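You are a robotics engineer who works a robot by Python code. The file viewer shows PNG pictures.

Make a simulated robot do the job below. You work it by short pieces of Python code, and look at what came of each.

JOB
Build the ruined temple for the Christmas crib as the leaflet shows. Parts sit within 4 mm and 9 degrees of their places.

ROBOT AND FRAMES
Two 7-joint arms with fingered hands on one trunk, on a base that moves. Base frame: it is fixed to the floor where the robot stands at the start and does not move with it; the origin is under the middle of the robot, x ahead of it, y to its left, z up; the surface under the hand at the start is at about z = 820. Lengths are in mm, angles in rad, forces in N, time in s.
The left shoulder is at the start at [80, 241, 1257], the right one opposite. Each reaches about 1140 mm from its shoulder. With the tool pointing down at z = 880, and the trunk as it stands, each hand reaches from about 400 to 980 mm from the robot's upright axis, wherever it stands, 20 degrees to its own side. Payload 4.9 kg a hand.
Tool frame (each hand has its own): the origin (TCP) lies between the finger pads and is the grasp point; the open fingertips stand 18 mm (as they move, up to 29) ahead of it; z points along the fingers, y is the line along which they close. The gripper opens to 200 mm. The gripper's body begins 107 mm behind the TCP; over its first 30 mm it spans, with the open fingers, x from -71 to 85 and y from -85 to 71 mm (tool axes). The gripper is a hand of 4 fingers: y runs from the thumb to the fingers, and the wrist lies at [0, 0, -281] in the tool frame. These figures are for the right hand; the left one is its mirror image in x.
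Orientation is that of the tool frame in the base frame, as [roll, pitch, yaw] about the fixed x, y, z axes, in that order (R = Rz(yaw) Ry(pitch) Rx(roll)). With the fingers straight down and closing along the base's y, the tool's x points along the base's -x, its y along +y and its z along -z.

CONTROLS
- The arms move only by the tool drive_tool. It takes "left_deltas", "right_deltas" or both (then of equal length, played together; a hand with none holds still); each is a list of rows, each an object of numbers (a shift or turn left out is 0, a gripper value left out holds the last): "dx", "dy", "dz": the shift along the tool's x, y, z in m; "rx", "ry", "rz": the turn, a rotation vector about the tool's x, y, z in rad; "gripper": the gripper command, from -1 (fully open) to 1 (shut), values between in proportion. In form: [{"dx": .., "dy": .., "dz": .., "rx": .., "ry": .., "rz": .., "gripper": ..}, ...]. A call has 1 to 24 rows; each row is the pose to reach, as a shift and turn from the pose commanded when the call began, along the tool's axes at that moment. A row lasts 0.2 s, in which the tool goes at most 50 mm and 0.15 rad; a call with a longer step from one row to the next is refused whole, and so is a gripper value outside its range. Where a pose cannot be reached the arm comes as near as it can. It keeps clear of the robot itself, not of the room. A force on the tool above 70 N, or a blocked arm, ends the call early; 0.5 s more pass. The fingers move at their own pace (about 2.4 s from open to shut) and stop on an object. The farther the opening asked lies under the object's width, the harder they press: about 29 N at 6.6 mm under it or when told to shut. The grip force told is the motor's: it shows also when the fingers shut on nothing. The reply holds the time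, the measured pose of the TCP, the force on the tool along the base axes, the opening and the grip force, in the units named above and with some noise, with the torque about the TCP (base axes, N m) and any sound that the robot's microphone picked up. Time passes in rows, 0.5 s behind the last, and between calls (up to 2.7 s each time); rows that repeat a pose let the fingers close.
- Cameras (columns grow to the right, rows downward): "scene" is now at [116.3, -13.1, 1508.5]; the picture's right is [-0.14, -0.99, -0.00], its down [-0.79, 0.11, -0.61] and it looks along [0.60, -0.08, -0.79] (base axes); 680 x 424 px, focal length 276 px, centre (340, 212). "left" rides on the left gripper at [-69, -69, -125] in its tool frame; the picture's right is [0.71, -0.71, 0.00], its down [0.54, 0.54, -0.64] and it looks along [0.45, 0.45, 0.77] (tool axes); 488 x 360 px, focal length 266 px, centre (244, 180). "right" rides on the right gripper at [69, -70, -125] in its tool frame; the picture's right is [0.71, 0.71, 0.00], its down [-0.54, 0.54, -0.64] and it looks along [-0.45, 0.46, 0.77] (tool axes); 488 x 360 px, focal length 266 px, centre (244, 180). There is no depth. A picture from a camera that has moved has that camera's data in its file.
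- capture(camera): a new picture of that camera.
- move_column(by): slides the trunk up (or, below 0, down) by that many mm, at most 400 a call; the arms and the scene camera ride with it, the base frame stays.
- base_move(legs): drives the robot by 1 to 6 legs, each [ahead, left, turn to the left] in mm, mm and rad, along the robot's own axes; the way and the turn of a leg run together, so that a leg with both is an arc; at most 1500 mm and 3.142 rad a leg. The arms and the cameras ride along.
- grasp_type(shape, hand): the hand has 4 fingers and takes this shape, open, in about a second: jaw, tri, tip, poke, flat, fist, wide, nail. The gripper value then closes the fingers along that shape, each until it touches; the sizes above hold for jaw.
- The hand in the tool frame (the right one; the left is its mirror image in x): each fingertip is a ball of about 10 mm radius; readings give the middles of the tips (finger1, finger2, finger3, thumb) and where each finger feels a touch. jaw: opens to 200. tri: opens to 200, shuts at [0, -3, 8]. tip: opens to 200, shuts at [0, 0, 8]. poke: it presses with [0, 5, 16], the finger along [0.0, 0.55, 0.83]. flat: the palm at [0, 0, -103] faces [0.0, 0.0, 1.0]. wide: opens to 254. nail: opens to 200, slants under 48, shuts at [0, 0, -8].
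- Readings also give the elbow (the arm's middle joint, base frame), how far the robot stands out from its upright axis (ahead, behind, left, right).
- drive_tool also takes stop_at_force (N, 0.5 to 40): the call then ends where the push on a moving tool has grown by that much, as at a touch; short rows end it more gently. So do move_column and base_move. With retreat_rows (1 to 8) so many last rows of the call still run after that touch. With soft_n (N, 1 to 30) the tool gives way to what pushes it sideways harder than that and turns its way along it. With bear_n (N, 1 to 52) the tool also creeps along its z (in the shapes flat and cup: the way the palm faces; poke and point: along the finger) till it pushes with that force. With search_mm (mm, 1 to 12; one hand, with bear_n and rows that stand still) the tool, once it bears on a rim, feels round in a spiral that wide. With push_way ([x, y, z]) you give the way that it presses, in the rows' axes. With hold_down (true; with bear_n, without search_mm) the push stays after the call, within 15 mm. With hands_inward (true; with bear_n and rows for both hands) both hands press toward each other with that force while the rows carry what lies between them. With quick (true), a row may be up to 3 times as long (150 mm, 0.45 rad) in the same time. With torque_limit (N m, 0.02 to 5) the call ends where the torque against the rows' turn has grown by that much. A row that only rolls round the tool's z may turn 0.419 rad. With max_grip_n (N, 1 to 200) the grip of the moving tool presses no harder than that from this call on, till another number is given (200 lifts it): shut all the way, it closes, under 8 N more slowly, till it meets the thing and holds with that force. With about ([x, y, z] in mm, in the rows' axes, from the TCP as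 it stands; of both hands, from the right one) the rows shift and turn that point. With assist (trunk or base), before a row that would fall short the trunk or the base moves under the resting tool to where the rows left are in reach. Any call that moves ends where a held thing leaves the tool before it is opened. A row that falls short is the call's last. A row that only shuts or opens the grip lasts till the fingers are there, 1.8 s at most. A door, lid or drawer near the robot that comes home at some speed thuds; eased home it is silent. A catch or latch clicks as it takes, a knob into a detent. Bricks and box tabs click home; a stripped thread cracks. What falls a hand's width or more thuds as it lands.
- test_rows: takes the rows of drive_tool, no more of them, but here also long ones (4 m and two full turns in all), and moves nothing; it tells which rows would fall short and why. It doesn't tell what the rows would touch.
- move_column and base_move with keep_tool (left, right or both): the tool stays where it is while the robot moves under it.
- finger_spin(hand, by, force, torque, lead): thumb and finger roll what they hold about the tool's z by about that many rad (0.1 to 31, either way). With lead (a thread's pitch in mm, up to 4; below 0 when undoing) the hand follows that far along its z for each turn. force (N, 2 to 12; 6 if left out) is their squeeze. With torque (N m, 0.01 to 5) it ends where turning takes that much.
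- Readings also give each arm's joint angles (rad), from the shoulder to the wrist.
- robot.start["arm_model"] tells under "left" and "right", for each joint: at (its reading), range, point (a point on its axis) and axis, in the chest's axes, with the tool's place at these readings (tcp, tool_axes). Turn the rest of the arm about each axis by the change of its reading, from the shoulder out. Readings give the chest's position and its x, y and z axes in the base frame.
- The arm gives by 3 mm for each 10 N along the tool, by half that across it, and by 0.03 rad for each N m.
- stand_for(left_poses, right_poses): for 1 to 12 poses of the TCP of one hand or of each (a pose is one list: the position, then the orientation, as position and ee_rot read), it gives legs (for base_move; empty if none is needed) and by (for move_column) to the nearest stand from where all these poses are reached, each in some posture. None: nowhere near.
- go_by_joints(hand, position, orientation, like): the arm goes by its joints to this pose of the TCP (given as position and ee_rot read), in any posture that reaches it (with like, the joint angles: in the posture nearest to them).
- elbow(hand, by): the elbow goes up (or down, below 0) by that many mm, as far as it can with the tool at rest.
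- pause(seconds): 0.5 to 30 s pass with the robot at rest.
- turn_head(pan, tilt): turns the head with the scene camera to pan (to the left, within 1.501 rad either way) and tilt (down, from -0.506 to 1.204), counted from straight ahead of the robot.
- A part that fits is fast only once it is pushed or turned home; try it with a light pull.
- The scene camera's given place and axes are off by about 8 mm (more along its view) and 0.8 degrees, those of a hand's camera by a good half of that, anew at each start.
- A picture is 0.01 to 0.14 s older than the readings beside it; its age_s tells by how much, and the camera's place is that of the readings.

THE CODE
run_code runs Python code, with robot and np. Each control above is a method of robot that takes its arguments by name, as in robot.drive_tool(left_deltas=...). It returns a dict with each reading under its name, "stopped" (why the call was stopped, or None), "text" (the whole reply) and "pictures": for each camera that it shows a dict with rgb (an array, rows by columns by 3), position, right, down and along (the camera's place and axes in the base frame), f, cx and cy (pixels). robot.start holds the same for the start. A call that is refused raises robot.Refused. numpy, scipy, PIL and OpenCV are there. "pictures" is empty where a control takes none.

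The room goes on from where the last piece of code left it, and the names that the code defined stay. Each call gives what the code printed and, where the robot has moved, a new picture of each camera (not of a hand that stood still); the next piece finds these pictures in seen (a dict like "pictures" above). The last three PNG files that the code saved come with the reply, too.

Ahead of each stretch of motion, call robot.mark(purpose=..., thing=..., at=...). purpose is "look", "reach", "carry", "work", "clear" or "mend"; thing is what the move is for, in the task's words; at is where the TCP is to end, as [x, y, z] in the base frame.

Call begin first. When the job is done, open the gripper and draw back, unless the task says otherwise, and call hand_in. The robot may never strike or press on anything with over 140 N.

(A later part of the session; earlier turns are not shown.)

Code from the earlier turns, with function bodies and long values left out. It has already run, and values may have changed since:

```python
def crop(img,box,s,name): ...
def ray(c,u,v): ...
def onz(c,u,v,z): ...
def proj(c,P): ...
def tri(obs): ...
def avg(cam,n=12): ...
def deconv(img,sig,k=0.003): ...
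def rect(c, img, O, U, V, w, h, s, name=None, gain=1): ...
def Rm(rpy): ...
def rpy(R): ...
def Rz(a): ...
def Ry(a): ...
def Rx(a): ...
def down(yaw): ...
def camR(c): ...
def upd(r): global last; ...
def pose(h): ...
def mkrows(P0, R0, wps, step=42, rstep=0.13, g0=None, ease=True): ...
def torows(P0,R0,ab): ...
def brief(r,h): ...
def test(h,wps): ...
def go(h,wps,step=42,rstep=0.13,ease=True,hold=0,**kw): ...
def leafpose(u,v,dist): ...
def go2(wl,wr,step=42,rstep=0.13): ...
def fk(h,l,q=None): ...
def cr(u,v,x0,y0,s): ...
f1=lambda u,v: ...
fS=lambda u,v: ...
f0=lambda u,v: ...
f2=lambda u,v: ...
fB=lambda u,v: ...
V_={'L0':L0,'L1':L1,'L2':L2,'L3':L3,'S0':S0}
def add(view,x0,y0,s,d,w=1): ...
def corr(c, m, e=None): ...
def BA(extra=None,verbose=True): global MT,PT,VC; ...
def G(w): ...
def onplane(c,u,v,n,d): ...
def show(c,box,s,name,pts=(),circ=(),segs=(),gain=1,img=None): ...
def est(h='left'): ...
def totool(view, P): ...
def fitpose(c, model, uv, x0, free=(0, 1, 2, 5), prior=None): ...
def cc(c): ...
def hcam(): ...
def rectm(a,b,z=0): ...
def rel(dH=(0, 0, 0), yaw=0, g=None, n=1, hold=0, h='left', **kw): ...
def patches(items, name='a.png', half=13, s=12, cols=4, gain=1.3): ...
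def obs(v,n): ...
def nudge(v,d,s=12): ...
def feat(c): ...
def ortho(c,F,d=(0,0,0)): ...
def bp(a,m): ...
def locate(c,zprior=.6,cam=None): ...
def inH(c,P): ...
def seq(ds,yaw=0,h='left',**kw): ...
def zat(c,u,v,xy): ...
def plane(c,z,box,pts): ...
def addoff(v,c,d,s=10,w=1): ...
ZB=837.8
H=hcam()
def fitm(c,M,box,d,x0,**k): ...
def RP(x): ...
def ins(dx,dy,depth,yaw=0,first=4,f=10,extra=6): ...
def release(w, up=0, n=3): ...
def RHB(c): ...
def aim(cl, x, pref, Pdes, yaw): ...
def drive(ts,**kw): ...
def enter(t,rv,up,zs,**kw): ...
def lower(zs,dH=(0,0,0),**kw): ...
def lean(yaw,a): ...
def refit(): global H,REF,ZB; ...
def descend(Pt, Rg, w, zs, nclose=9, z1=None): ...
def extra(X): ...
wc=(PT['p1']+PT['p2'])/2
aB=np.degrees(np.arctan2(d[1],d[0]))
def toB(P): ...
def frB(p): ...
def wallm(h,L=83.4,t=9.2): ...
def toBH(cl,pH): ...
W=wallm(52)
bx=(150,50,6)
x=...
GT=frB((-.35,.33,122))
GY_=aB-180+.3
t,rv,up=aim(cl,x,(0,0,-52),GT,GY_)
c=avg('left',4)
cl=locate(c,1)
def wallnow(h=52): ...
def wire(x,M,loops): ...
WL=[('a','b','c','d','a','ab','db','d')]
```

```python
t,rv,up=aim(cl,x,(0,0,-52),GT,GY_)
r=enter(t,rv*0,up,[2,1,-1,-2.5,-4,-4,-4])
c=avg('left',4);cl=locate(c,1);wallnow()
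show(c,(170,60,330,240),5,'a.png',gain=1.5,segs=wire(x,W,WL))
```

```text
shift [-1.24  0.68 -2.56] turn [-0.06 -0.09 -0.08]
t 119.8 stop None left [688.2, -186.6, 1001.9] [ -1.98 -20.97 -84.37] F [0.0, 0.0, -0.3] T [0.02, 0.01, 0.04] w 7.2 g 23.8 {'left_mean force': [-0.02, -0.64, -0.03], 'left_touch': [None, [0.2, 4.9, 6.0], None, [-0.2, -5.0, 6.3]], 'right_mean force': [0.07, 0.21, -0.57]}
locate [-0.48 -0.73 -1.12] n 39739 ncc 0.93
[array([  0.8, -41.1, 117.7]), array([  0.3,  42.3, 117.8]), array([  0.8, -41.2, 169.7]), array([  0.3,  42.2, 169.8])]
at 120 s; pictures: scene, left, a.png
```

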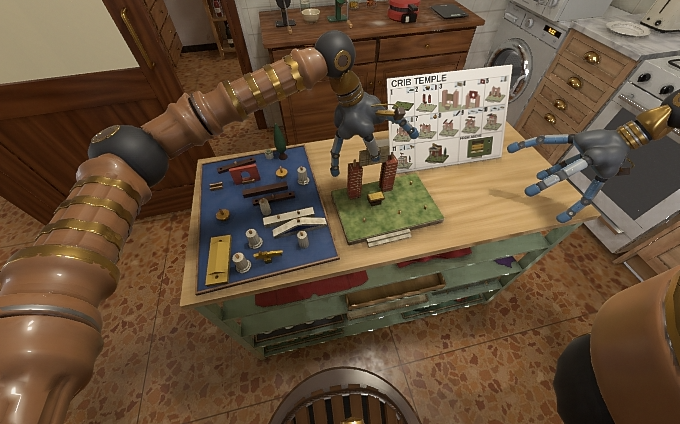

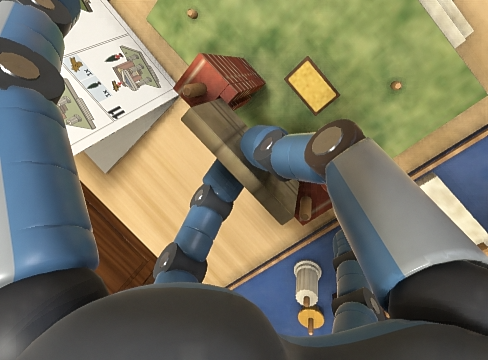

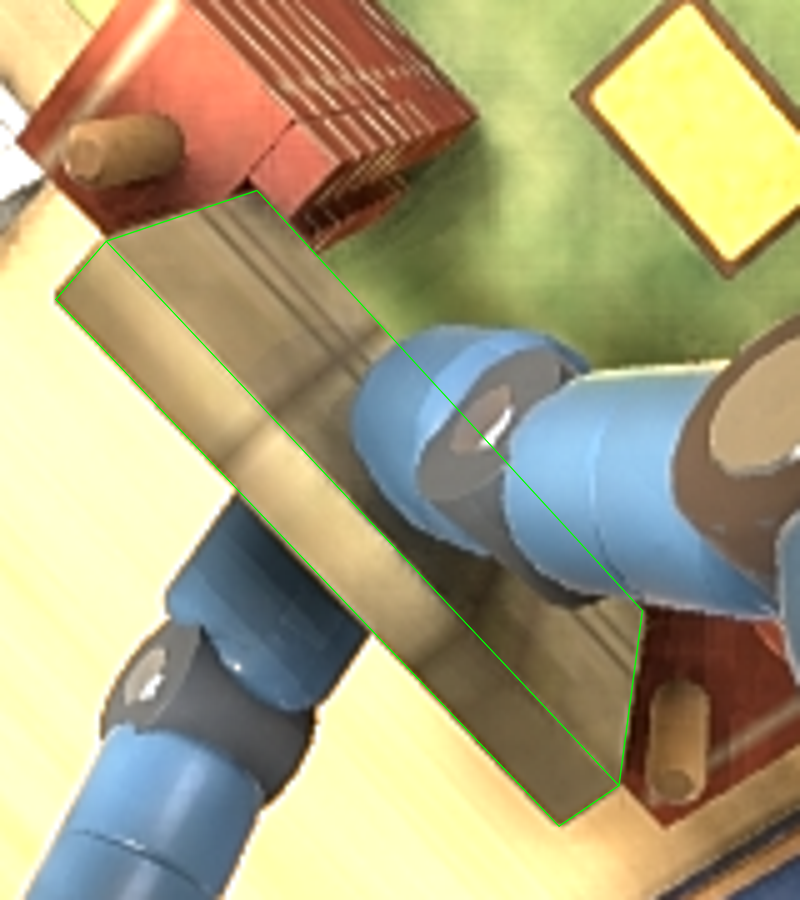

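```python
t,rv,up=aim(cl,x,(0,0,-52),GT,GY_)
lat=t-up*(t@up)
r=drive([(lat-up*z,(0,0,0)) for z in list(np.arange(4,72,5))+[72]],stop_at_force=5)
c=avg('left',4);cl=locate(c,1);wallnow()
cr_=avg('right',6);cs_=avg('scene',4)
u=proj(cs_,frB((0,0,115)));ur=proj(cr_,frB((0,0,115)))
patches([('scene',cs_['img'],*u),('right',deconv(cr_['img'],.9)[::-1,::-1],488-ur[0],360-ur[1])],half=55,s=6,cols=2,gain=1.3,name='a.png')
```

```text
shift [ 1.71 -1.01  3.82] turn [ 0.   -0.07 -0.03]
t 123.2 stop None left [688.1, -188.9, 928.9] [ -1.87 -21.14 -84.32] F [-0.5, -0.2, -0.4] T [-0.01, -0.02, -0.03] w 6.5 g 24.5 {'left_touch': [None, [0.4, 5.6, 6.1], None, [-0.8, -4.0, 5.5]]}
locate [ 1.16 -0.07 -1.11] n 29576 ncc 0.92
[array([ -0. , -41.3,  45.5]), array([-0.5, 42.1, 45.5]), array([ -0.1, -41.3,  97.5]), array([-0.6, 42.1, 97.5])]
at 123 s; pictures: scene, left, a.png
```

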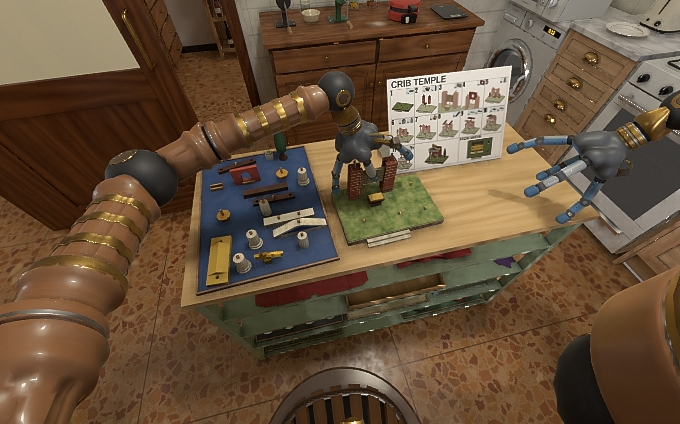

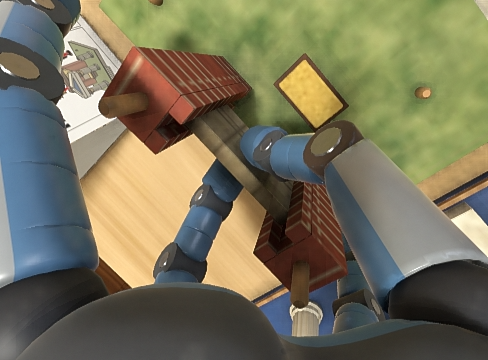

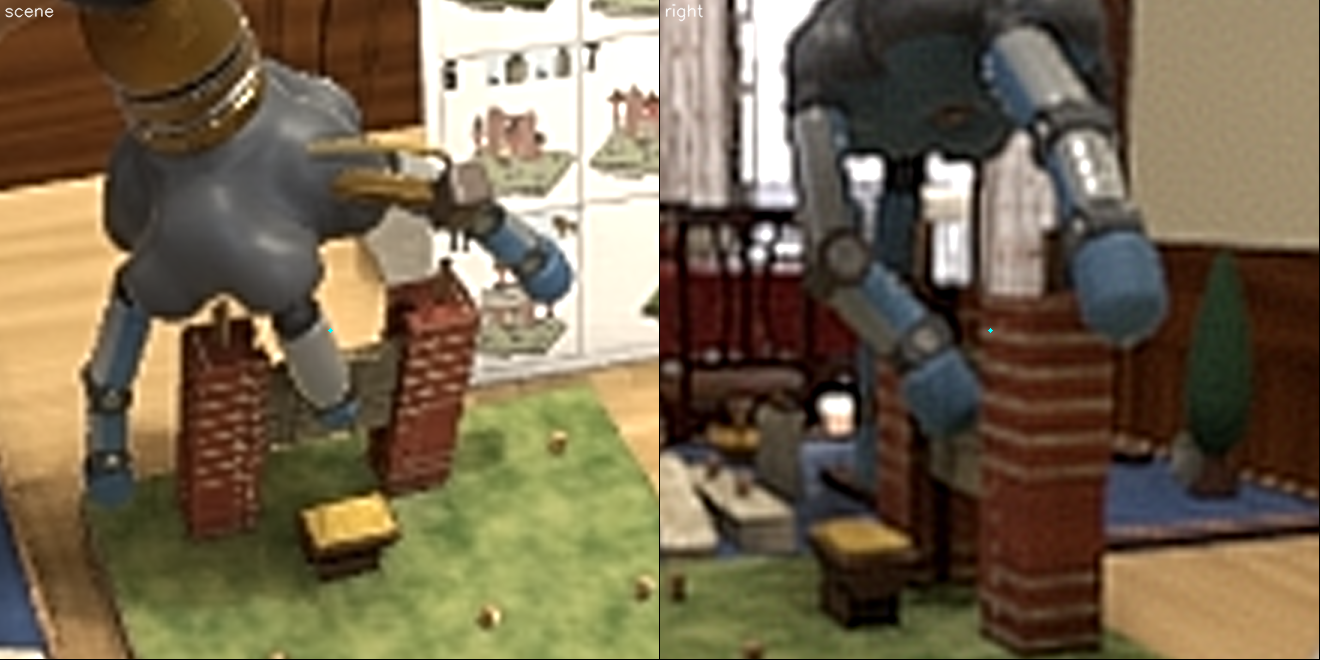

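```python
robot.mark(purpose='clear',thing='stone wall',at=[688,-189,1025])
r=release(30,0,n=3);print([l for l in r['text'].split('\n') if 'sound' in l or 'heard' in l])
c=avg('left',3);show(c,(150,60,330,240),3,'b.png',gain=1.5)
Q=np.array([PT['red%d'%i] for i in(1,2,3,4)]);cR=Q.mean(0);d=Q[0]+Q[1]-Q[2]-Q[3];aR=np.degrees(np.arctan2(d[1],d[0]));print(cR,aR,np.linalg.norm(Q-np.roll(Q,1,0),axis=1))
RR=lean(aR-180,-4);tR=cR+[0,0,-9]-RR[:,2]*7.5
robot.mark(purpose='reach',thing='red window wall',at=tR.tolist())
P,R=est()
r=go('left',[(P+[0,0,75],R),(P+[0,15,104],R),(P+[25,120,104],lean(aR-180,-14)),(tR+[-5,-25,75],RR,G(34)),(tR+[0,0,45],RR),(tR,RR)],step=35,hold=1)
c=avg('left',4);show(c,(150,50,350,250),6,'a.png',gain=1.5);print(est()[0])
```

```text
t 125.1 stop None left [686.5, -188.0, 931.4] [ -1.87 -21.14 -84.32] F [-0.3, 0.0, 0.1] T [-0.02, 0.01, 0.0] w 31.2 g 0.1 {}
[]
[810.883 201.519 892.541] 96.95174078580268 [84.937  9.525 84.461  9.483]
t 129.2 stop None left [813.3, 203.0, 890.5] [  0.03  -4.07 -83.11] F [0.4, 0.3, 0.6] T [0.0, 0.02, 0.04] w 33.4 g 0.1 {}
[812.943 202.306 890.48 ]
at 129 s; pictures: scene, left, b.png, a.png
```

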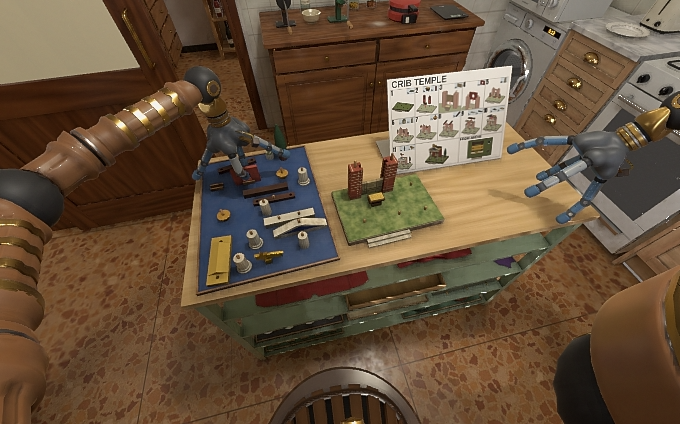

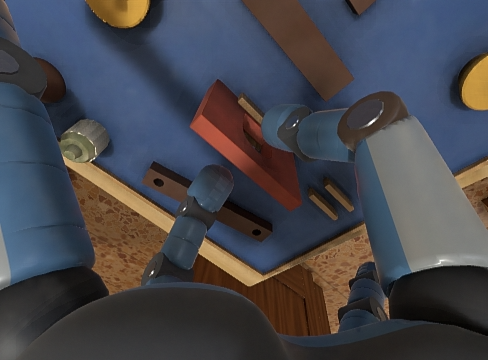

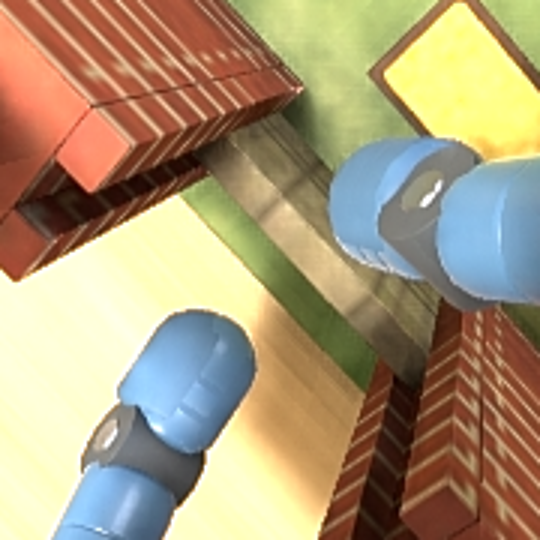

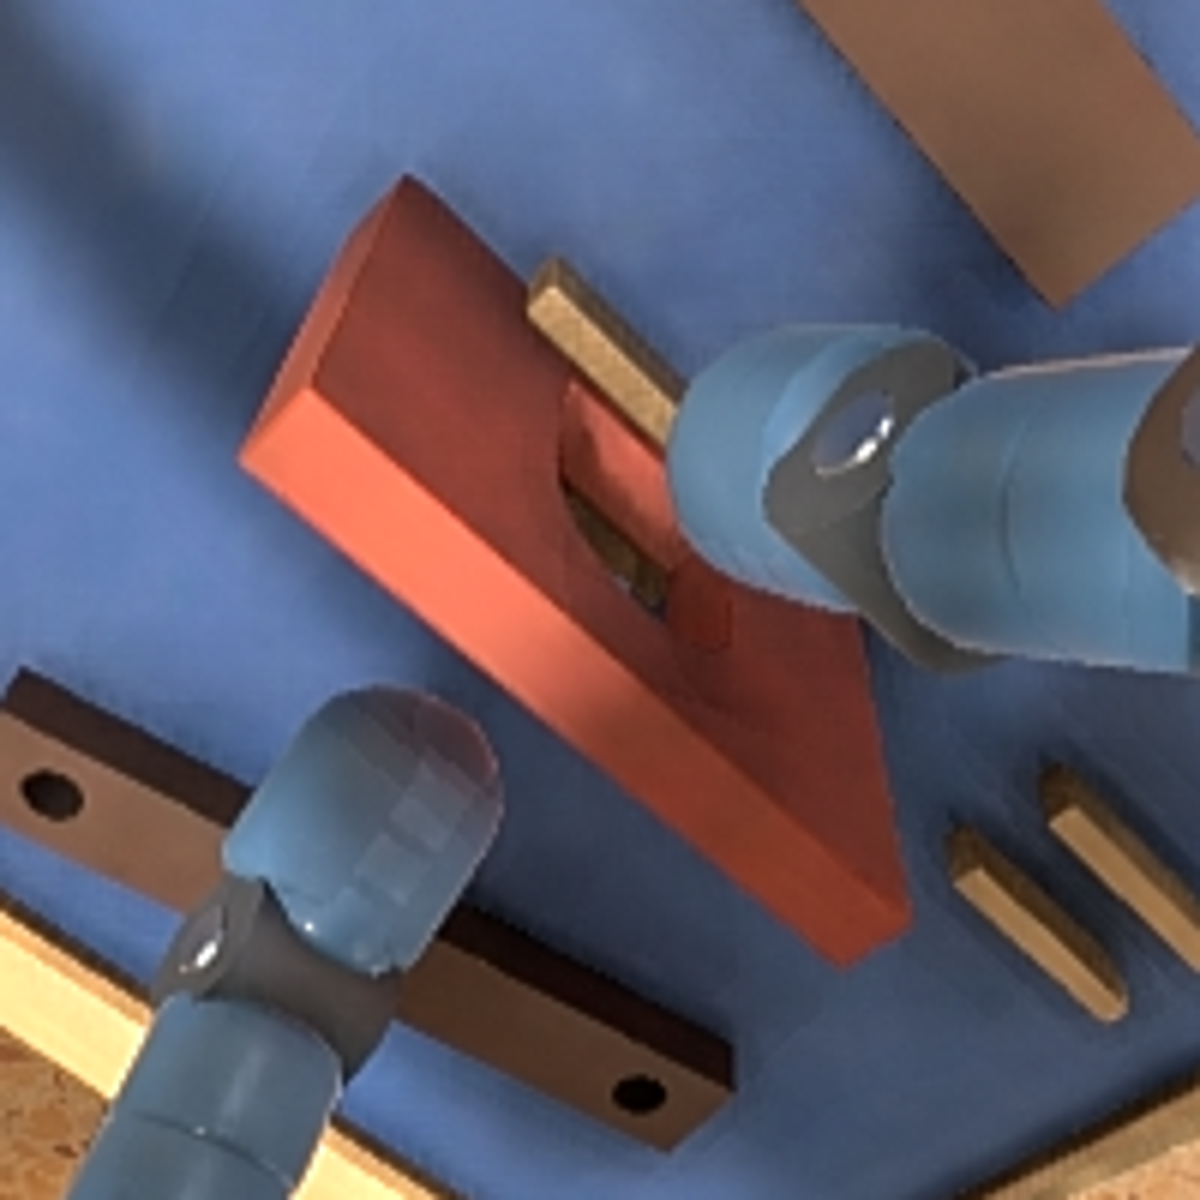

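```python
bx=(150,50,6)
W=wallm(65.2,83.6,9.3)
x=fitm(H,W,bx,dict(a=(310,386),b=(238,460),c=(843,969),d=(911,925),ab=(407,173)),[0,0,2,0,4,0],free=range(6))
pin=x[:3]+RP(x)@[0,0,-9.5];print(pin)
V_['L11']=c;add('L11',*bx,dict(red4=(310,386),red3=(238,460),red2=(843,969),red1=(911,925),bBh2=(51,796),bBh1=(638,1095),rb2=(1059,308)))
d=(pin[0],pin[1]-.5,pin[2]+7.5);assert np.abs(d).max()<5
r=seq([d+(G(26),),d+(G(18),),d+(1,),d+(1,)],max_grip_n=24);print(r['left_fingertips'])
assert r['left_grasp_force']>15
robot.mark(purpose='carry',thing='red window wall',at=[float(wc[0]),float(wc[1]),958])
P,R=est();RW=lean(aB-180,-4)
r=go('left',[(P+[0,0,22],R)],step=12,ease=False)
P,R=est()
r=go('left',[(P+[0,0,55],R),((790,130,1050),RW),((wc[0]+10,wc[1]+120,1074),RW),((wc[0],wc[1]+15,1072),RW),((wc[0],wc[1]+1,1040),RW)],step=38,hold=1)
c=avg('left',5);cl=locate(c,1);print(est()[0]);show(c,(150,50,350,250),6,'a.png',gain=1.5)
```

```text
fit [-1.42 -2.29  4.43  0.31  4.21  0.11] sd [0.16 0.2  0.36 0.27 0.23 0.19] res [-0.5  0.4  0.5 -0.5 -0.  -0.   0.   0.1 -0.1 -0. ]
[-2.123 -2.24  -5.045]
t 131.2 stop None left [809.9, 204.4, 891.8] [  0.03  -4.07 -83.11] F [0.4, 1.0, 0.2] T [0.01, 0.02, 0.01] w 19.5 g 24.3 {'left_mean force': [-0.04, 0.09, 0.08], 'left_touch': [None, [-0.2, 3.8, 3.8], None, [0.2, -7.2, 3.7]], 'right_mean force': [0.07, -0.08, 0.29]}
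[[-125.3, 0.1, 1.7], [-0.5, 10.4, 2.0], [126.2, 0.1, 0.4], [0.0, -12.3, 3.9]]
t 132.1 stop None left [807.3, 202.9, 914.2] [  0.15  -4.07 -83.11] F [0.1, 0.4, -1.1] T [-0.03, 0.0, -0.02] w 19.7 g 24.0 {'left_touch': [None, [0.8, 3.6, 5.0], None, [-0.4, -6.7, 4.3]]}
t 135.6 stop None left [688.7, -191.4, 1040.6] [  0.03  -4.01 -83.11] F [0.9, -0.3, -1.0] T [-0.01, 0.04, 0.0] w 19.7 g 24.5 {'left_touch': [None, [0.4, 2.9, 3.9], None, [-0.3, -6.8, 4.0]]}
locate [ 0.72 -0.05 -0.12] n 25045 ncc 0.92
[ 687.935 -190.93  1040.31 ]
at 136 s; pictures: scene, left, a.png
```

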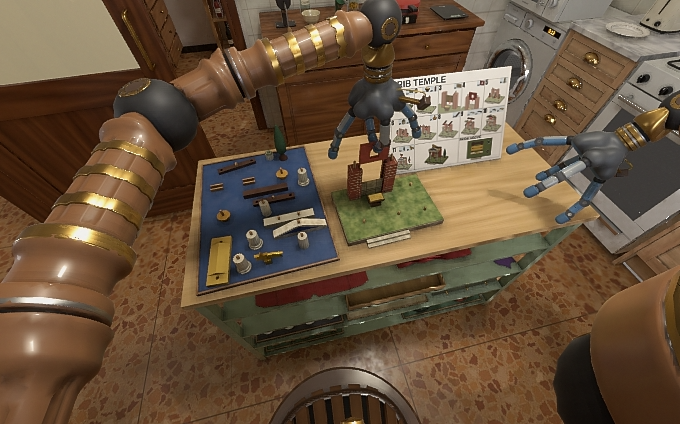

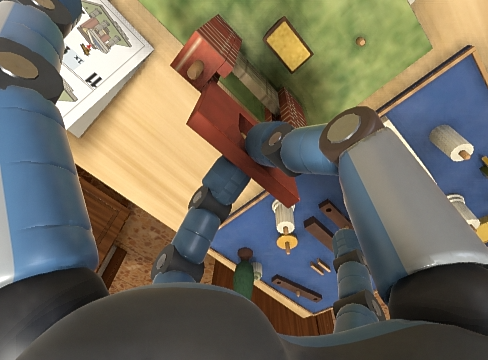

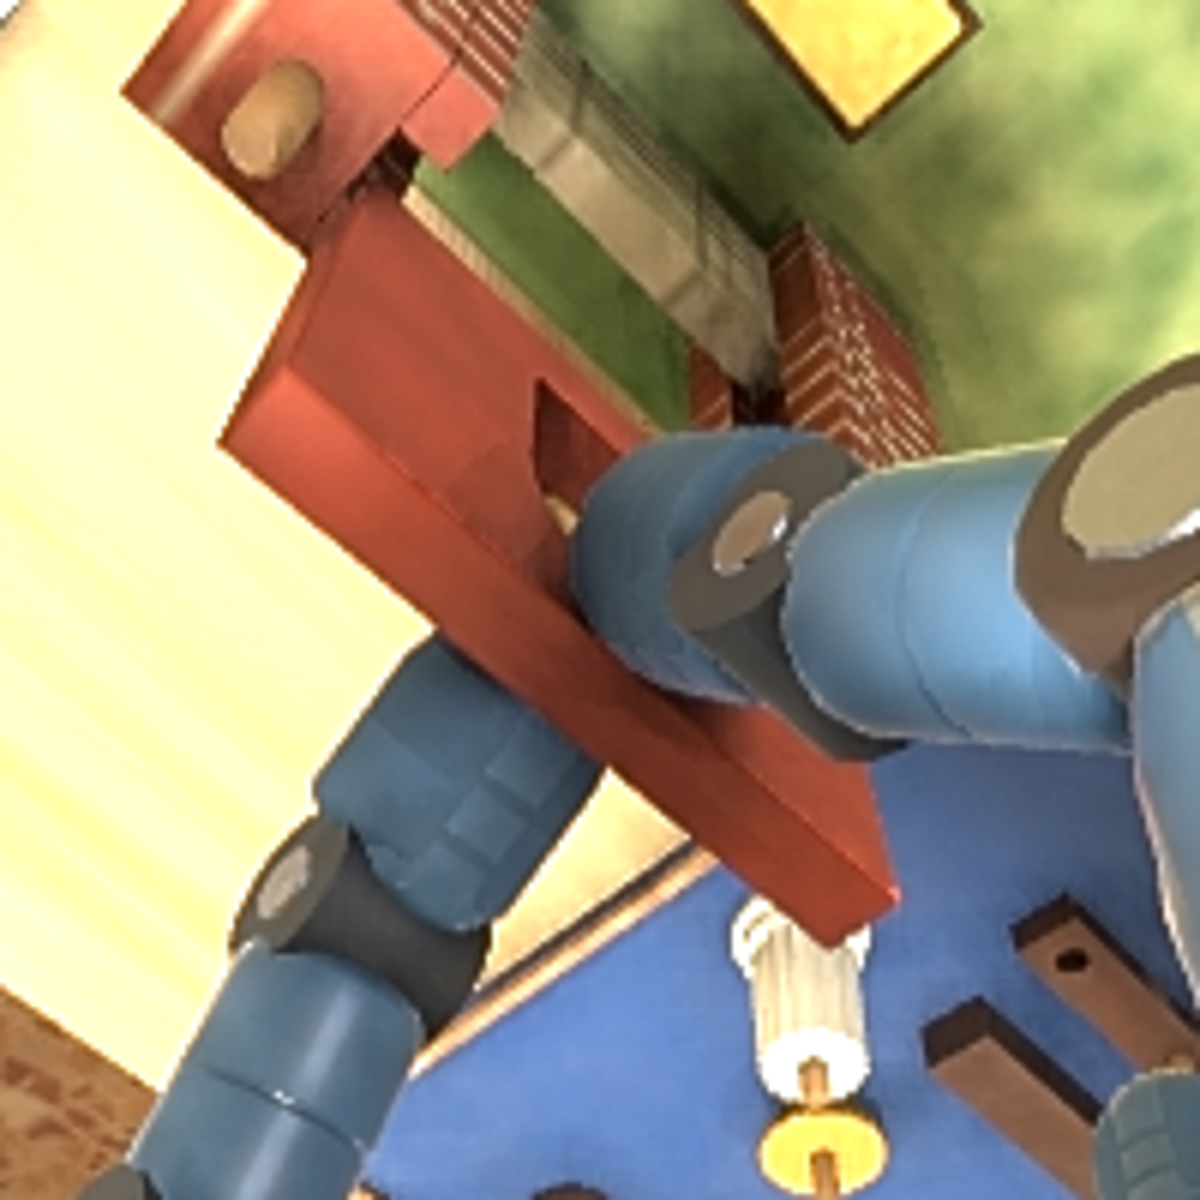

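```python
show(c,(190,60,250,120),14,'a.png',gain=2.0)
```

```text
at 136 s; pictures: a.png
```

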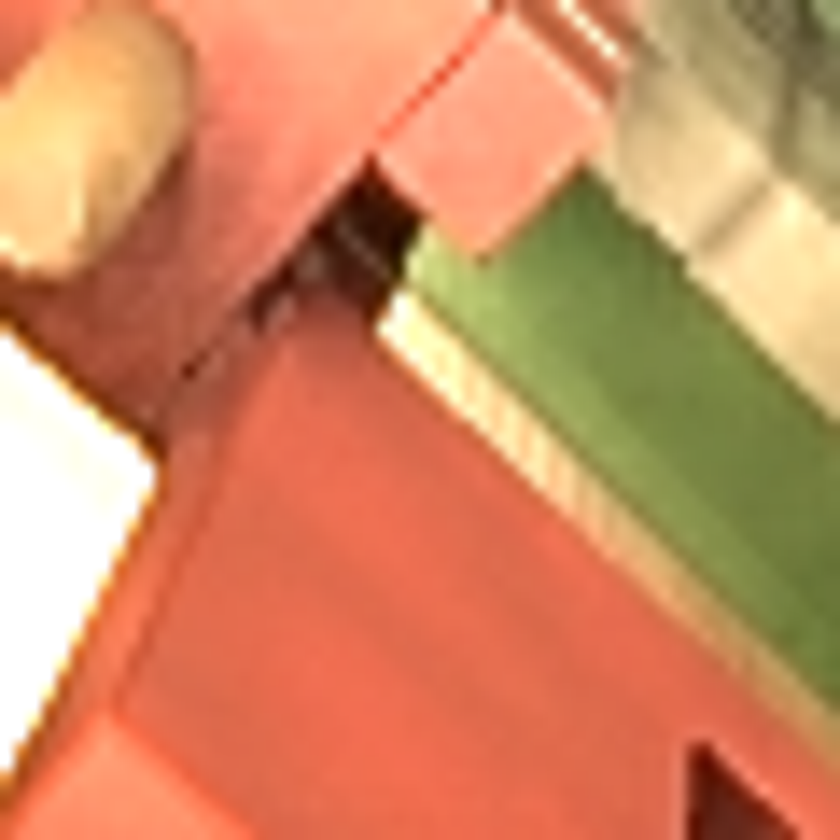

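```python
x=fitm(H,W,bx,dict(a=(288,366),b=(216,443),c=(833,948),d=(900,903),ab=(376.7,176.8)),[0,0,2,0,4,0],free=range(6))
wallnow(65.2)
print(toB(plane(cl,ZB+122,bx,[(501,111),(446,171),(399,128),(121,93)])),toB(plane(cl,ZB+147,bx,[(250,150)])),toB(plane(cl,ZB,bx,[(805,222)])))
t,rv,up=aim(cl,x,(0,0,-65.2),GT,GY_)
robot.mark(purpose='work',thing='red window wall into the grooves',at=[float(wc[0]),float(wc[1]),958])
r=drive([(t+up*7,rv),(t+up*4,rv),(t+up*2.5,rv),(t+up*2.5,rv)])
c=avg('left',4);cl=locate(c,1);wallnow(65.2)
show(c,(170,50,330,230),5,'a.png',gain=1.5,segs=wire(x,W,WL))
```

```text
fit [ 0.73 -2.19  2.99  2.73  4.33  0.96] sd [0.15 0.2  0.36 0.27 0.23 0.19] res [-0.6  0.4  0.6 -0.4  0.   0.2  0.  -0.1 -0.1 -0. ]
[array([  1.2, -41.3, 134.8]), array([ -0.5,  42.1, 135.3]), array([ -1.9, -41.7, 200. ]), array([ -3.6,  41.7, 200.4])]
[[-16.642 -34.74  122.   ]
 [ -6.331 -34.597 122.   ]
 [ -5.922 -42.285 122.   ]
 [ 16.16  -69.459 122.   ]] [[  0.631 -54.318 147.   ]] [[-16.392  37.106   0.   ]]
shift [ -1.21   2.27 -13.06] turn [-2.81 -0.36 -0.69]
t 136.9 stop None left [690.3, -189.5, 1029.3] [ -2.61  -4.35 -83.91] F [0.8, 1.0, -0.4] T [0.01, 0.0, 0.02] w 19.7 g 24.2 {'left_touch': [None, [0.1, 2.6, 3.0], None, [-0.9, -7.1, 3.9]]}
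locate [ 0.6  -0.6  -0.24] n 27138 ncc 0.91
[array([  0.3, -41.7, 125.2]), array([  0.1,  41.7, 125.4]), array([  0.3, -41.8, 190.4]), array([ -0. ,  41.6, 190.6])]
at 137 s; pictures: scene, left, a.png
```

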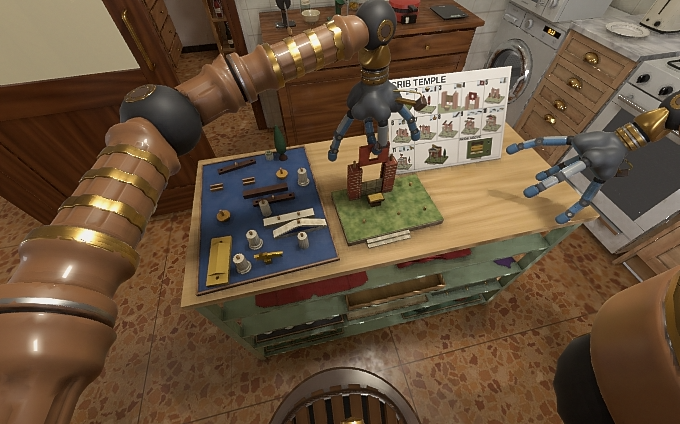

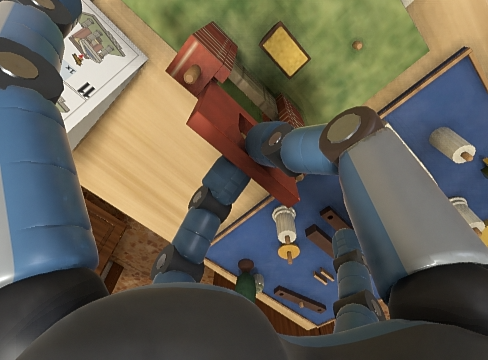

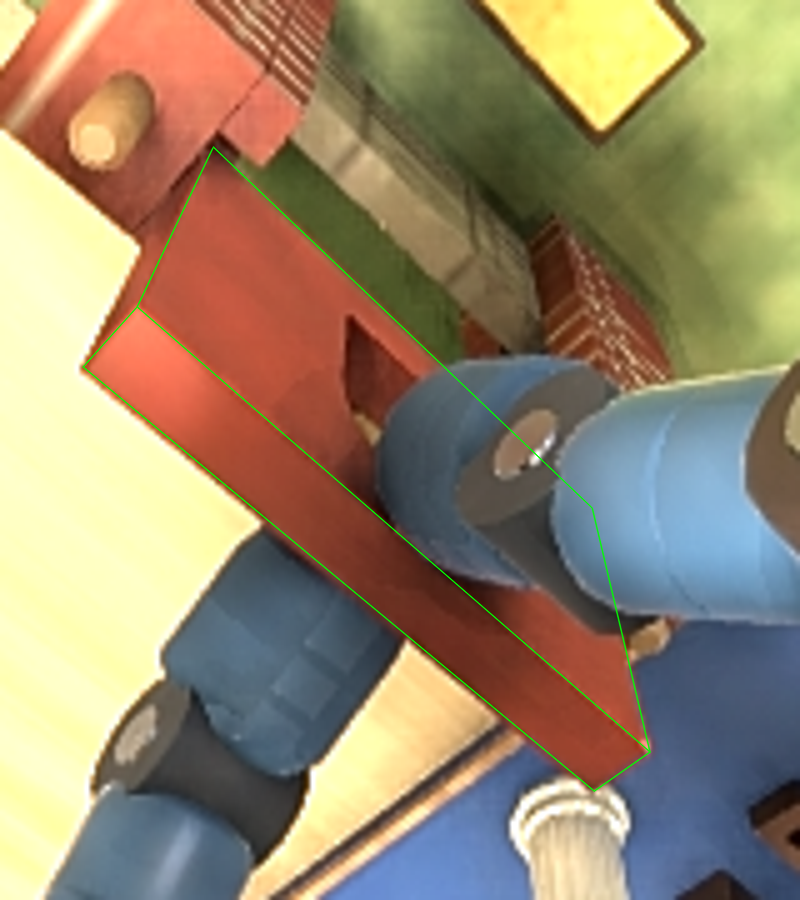

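```python
t,rv,up=aim(cl,x,(0,0,-65.2),GT,GY_)
r=enter(t,rv*0,up,[2.5,1,-1,-2.5,-4,-4,-4])
c=avg('left',4);cl=locate(c,1);wallnow(65.2)
show(c,(170,50,330,230),5,'a.png',gain=1.5,segs=wire(x,W,WL))
```

```text
shift [-0.66 -0.35 -3.27] turn [-0.05 -0.1   0.1 ]
t 138.3 stop None left [690.5, -188.3, 1027.6] [ -2.5   -4.53 -83.97] F [-1.0, -0.4, 12.7] T [0.02, 0.02, 0.03] w 20.3 g 24.0 {'left_mean force': [-0.77, -0.96, 12.42], 'left_touch': [None, [-0.6, 2.6, 3.4], None, [-0.5, -6.9, 4.1]], 'right_mean force': [0.13, -0.4, 0.17]}
locate [ 0.83 -2.1  -0.39] n 26279 ncc 0.91
[array([  0.9, -40.8, 123.2]), array([  0.6,  42.6, 123. ]), array([  0.7, -40.7, 188.4]), array([  0.5,  42.7, 188.2])]
at 138 s; pictures: scene, a.png
```

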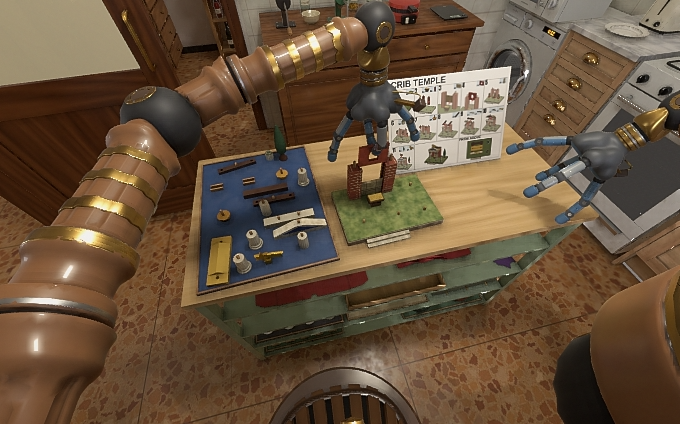

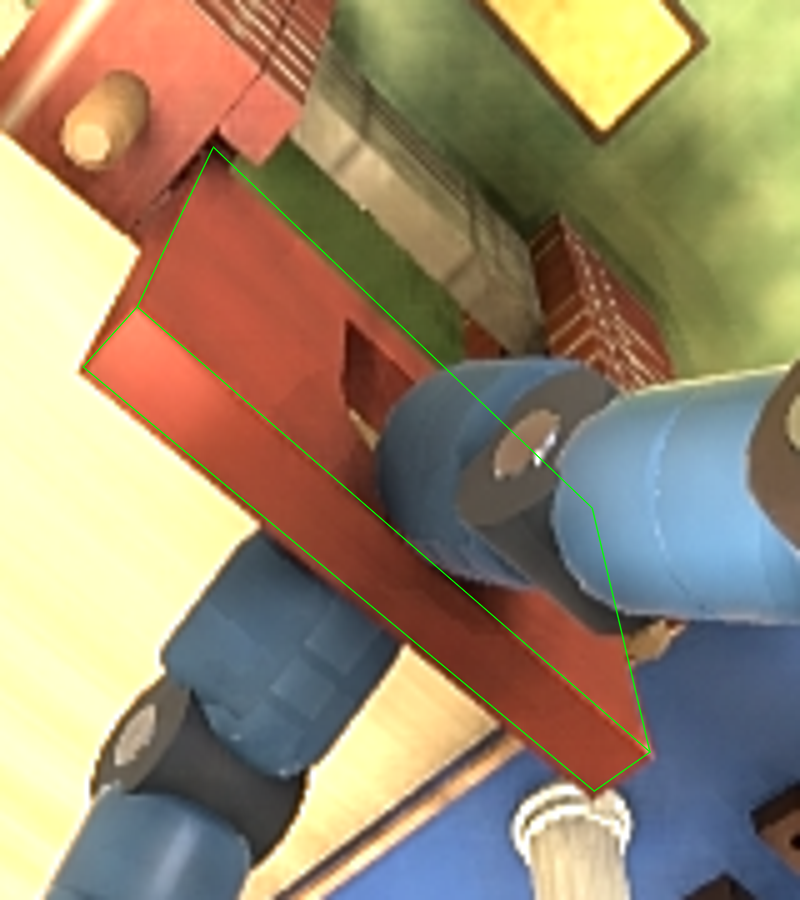

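```python
def TH(cl,v): return RHB(cl)@Rz(aB-90)@np.array(v,float)   # temple vector -> hand frame
r=drive([(TH(cl,v),(0,0,0)) for v in[(0,0,4),(-.8,-.3,7.5),(-1.5,-.5,7.5),(-1.5,-.5,6.5)]])
c=avg('left',4);cl=locate(c,1);wallnow(65.2)
show(c,(190,50,260,120),10,'a.png',gain=1.8,segs=wire(x,W,WL))
```

```text
t 139.6 stop None left [689.6, -189.1, 1029.0] [ -2.55  -4.47 -84.09] F [1.1, -1.2, -0.8] T [-0.02, 0.03, 0.01] w 19.9 g 23.8 {'left_touch': [None, [-0.5, 3.1, 4.0], None, [-0.2, -7.4, 3.9]]}
locate [1.95 0.49 0.67] n 27134 ncc 0.92
[array([ -0.6, -40.8, 124.3]), array([ -0.8,  42.6, 124.3]), array([ -0.6, -40.8, 189.5]), array([ -0.9,  42.6, 189.5])]
at 140 s; pictures: scene, a.png
```

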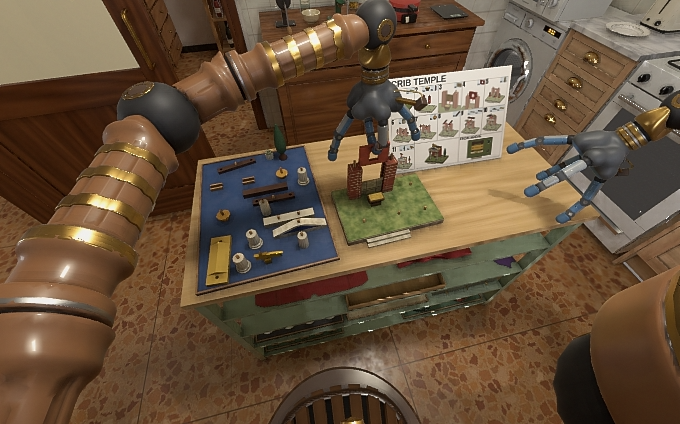

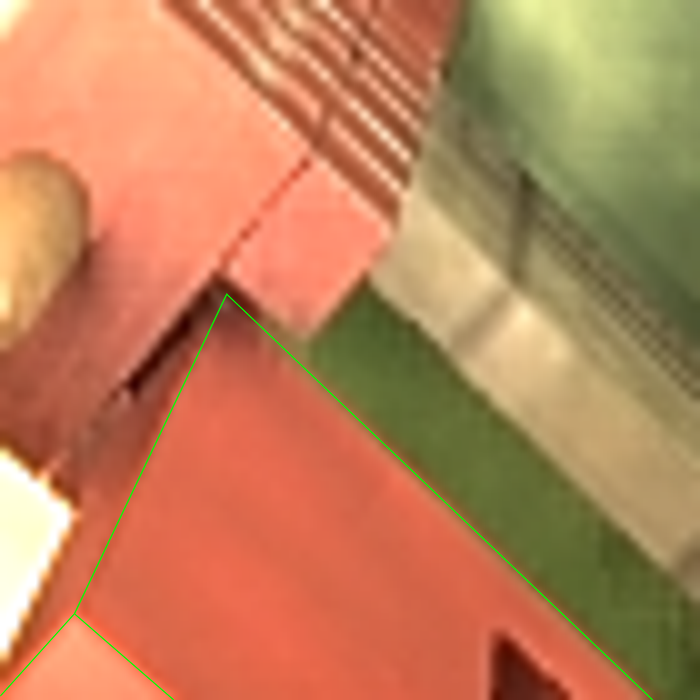

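```python
r=drive([(TH(cl,(.4,-.5,z)),(0,0,0)) for z in(0,-1.5,-3,-4.5,-4.5,-4.5)])
c=avg('left',4);cl=locate(c,1);wallnow(65.2)
show(c,(190,50,260,120),8,'a.png',gain=1.8,segs=wire(x,W,WL))
```

```text
t 140.8 stop None left [691.2, -190.6, 1023.9] [ -2.67  -4.41 -83.97] F [0.3, 0.3, 2.2] T [-0.07, 0.0, 0.0] w 20.0 g 23.8 {'left_mean force': [-0.22, 0.12, 1.48], 'left_touch': [None, [-0.3, 2.9, 3.0], None, [0.3, -7.0, 4.0]], 'right_mean force': [-0.43, -0.02, 0.16]}
locate [ 0.35 -0.15 -1.03] n 27294 ncc 0.91
[array([ -0.6, -42.4, 120.5]), array([ -0.8,  41. , 120.5]), array([ -0.7, -42.4, 185.7]), array([ -0.9,  41. , 185.7])]
at 141 s; pictures: scene, left, a.png
```

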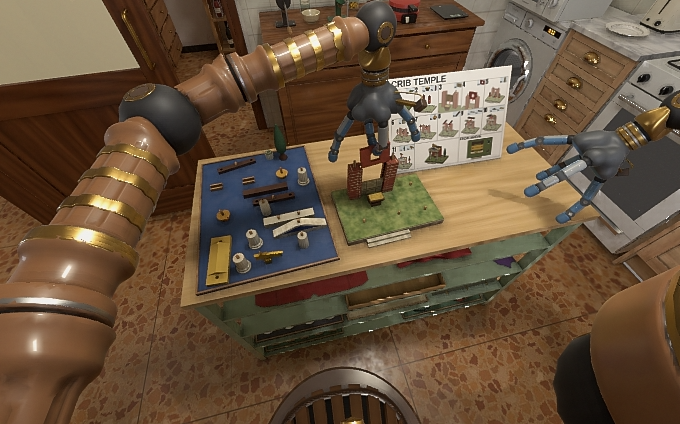

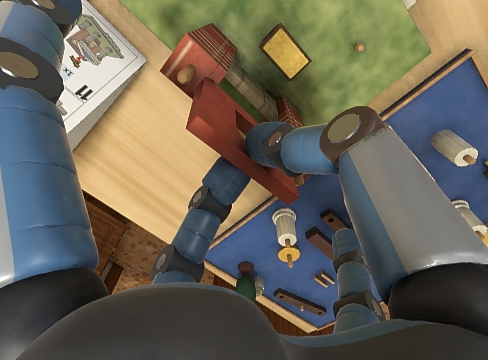

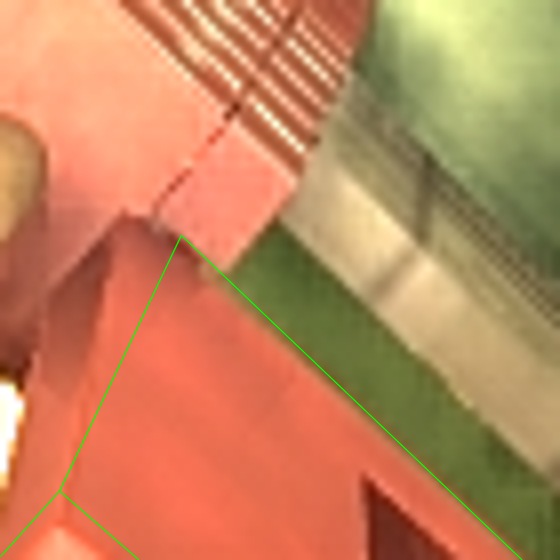

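```python
show(c,(170,60,330,220),7,'a.png',gain=1.6)
```

```text
at 141 s; pictures: a.png
```

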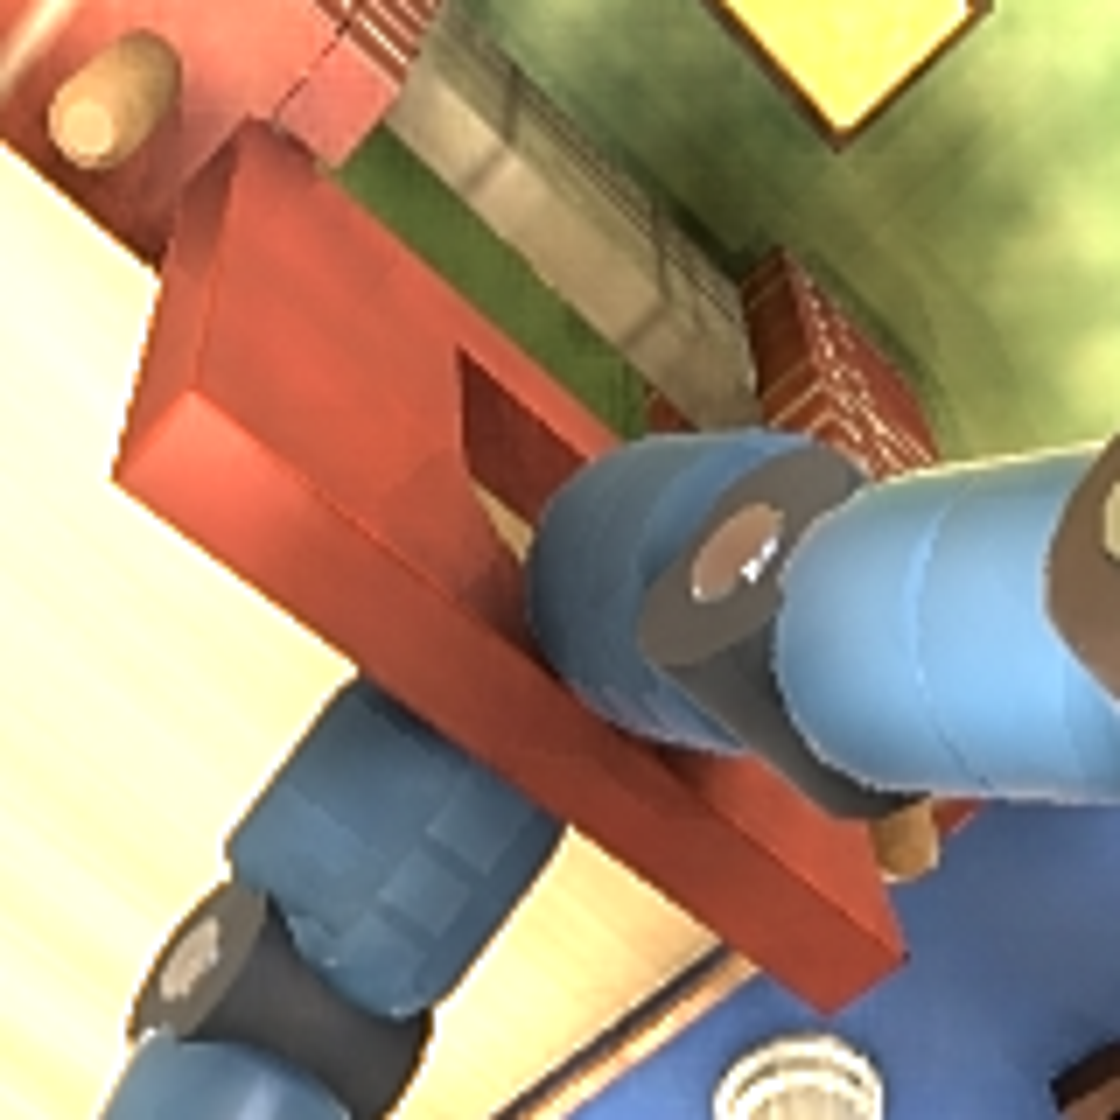

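```python
bx=(170,60,7)
x=fitm(H,W,bx,dict(a=(189,389),b=(111,478),c=(832,1017),d=(908,957),ab=(249,112)),[0,0,2,0,0,0],free=range(6))
wallnow(65.2)
print(toB(plane(cl,ZB+122,bx,[(396,88),(335,171),(271,118)])),toB(plane(cl,ZB+147,bx,[(84,132)])),toB(plane(cl,ZB,bx,[(781,250)])))
```

```text
fit [ 0.14 -2.17  3.4   2.95 -1.13  0.98] sd [0.15 0.2  0.37 0.27 0.21 0.19] res [-0.1  0.2  0.1 -0.3  0.  -0.4  0.1  0.4 -0.1  0. ]
[array([ -0.1, -47.8, 125.1]), array([ -0.7,  35.2, 117.2]), array([ -0.4, -41.6, 190.1]), array([ -1.1,  41.4, 182.1])]
[[-16.131 -38.654 122.   ]
 [ -5.641 -37.686 122.   ]
 [ -5.02  -45.798 122.   ]] [[  0.762 -58.42  147.   ]] [[-15.801  37.173   0.   ]]
at 141 s; pictures: none, as the robot has not moved
```

```python
robot.mark(purpose='mend',thing='red window wall',at=[691,-184,1026])
r=drive([(TH(cl,v),(0,0,0)) for v in[(0,1.5,1.5),(0,3.5,2.5),(0,5.5,2.5),(0,6.5,2.5),(0,6.5,2.5)]])
c=avg('left',4);cl=locate(c,1);wallnow(65.2)
show(c,(170,60,330,220),7,'a.png',gain=1.6,segs=wire(x,W,WL))
```

```text
t 142.1 stop None left [689.3, -184.3, 1026.5] [ -2.67  -4.41 -83.97] F [0.4, 1.0, -0.6] T [0.03, 0.01, 0.01] w 19.9 g 24.4 {'left_touch': [None, [-0.3, 2.8, 2.9], None, [0.2, -7.1, 3.7]]}
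locate [ 3.4  -1.23 -0.88] n 24901 ncc 0.93
[array([  0.8, -40.9, 126.4]), array([  0.1,  42.1, 118.6]), array([  0.4, -34.9, 191.3]), array([ -0.2,  48.2, 183.5])]
at 142 s; pictures: scene, left, a.png
```

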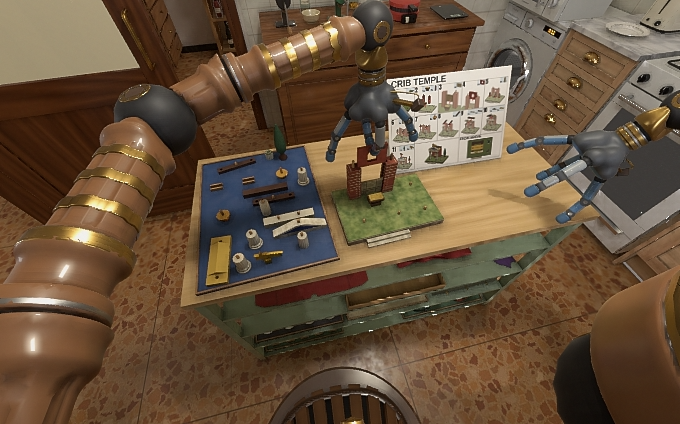

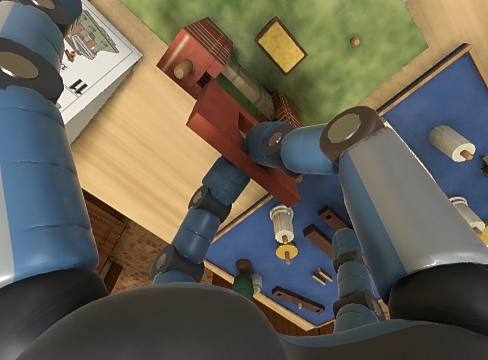

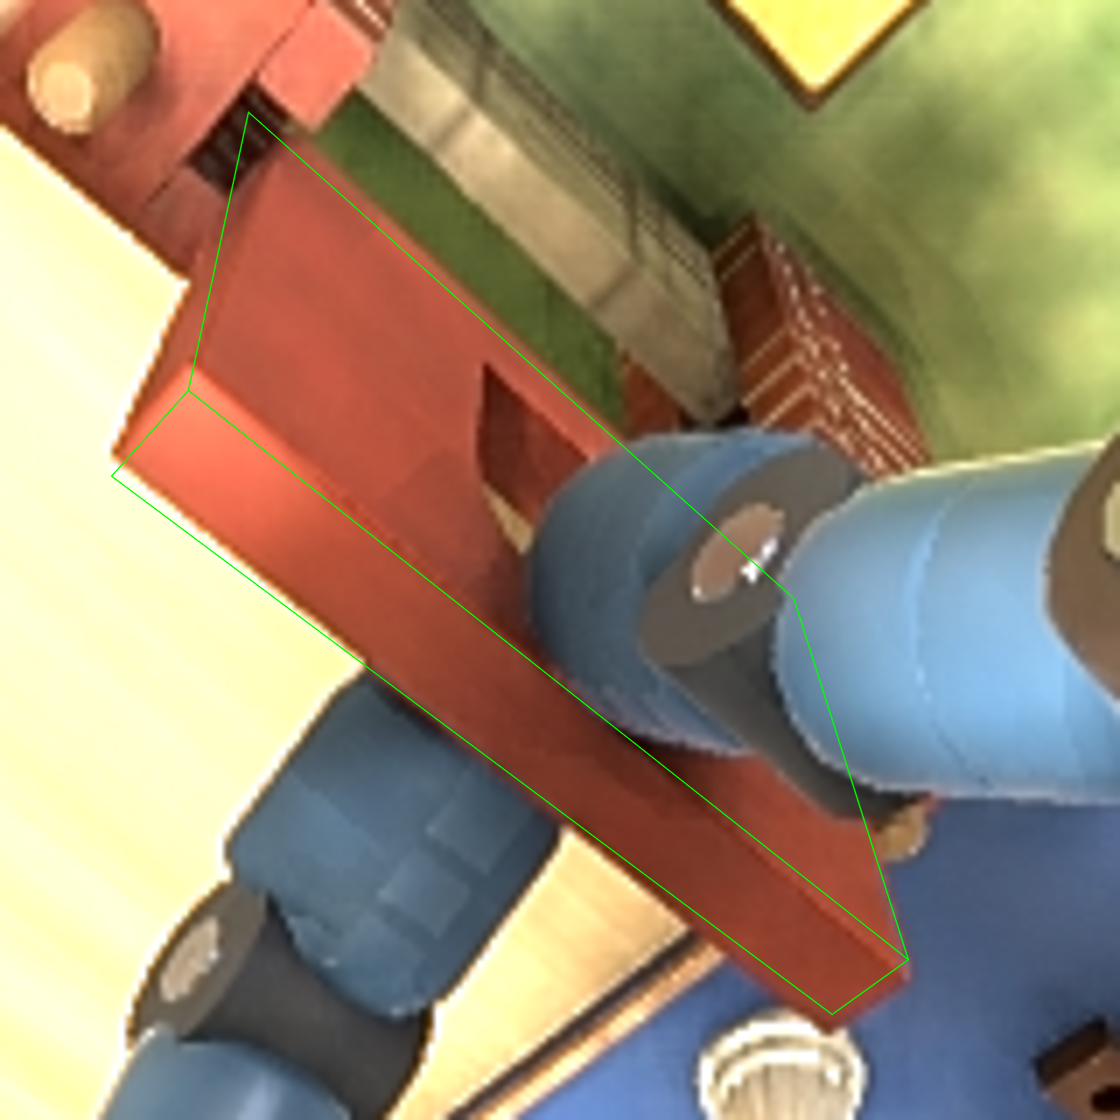

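```python
x=fitm(H,W,bx,dict(a=(189,362),b=(112,453),c=(828,1031),d=(909,978),ab=(286,133)),[0,0,2,0,3,0],free=range(6))
wallnow(65.2)
print(toB(plane(cl,ZB+122,bx,[(375,49),(312,131),(254,79),(188,158),(229,196)])),toB(plane(cl,ZB+147,bx,[(62,94),(900,838)])),toB(plane(cl,ZB,bx,[(753,216)])))
cr_=avg('right',8);cs_=avg('scene',4)
u=proj(cs_,frB((0,0,125)));ur=proj(cr_,frB((0,0,125)))
patches([('scene',cs_['img'],*u),('right',deconv(cr_['img'],.9)[::-1,::-1],488-ur[0],360-ur[1])],half=28,s=10,cols=2,gain=1.6,name='a.png')
```

```text
fit [ 0.73 -1.99  2.89  2.97  3.27  1.01] sd [0.15 0.2  0.36 0.27 0.23 0.19] res [-0.1  0.4  0.1 -0.5  0.3  0.2 -0.2 -0.1 -0.1 -0. ]
[array([  0.8, -36.7, 122.4]), array([  0.3,  46.7, 121. ]), array([  0.5, -35.7, 187.6]), array([  0. ,  47.7, 186.2])]
[[-16.303 -35.666 122.   ]
 [ -5.832 -35.01  122.   ]
 [ -5.548 -42.521 122.   ]
 [  5.286 -42.442 122.   ]
 [  5.295 -36.944 122.   ]] [[  0.79  -54.958 147.   ]
 [ -0.891  60.278 147.   ]] [[-15.395  36.94    0.   ]]
at 142 s; pictures: a.png
```

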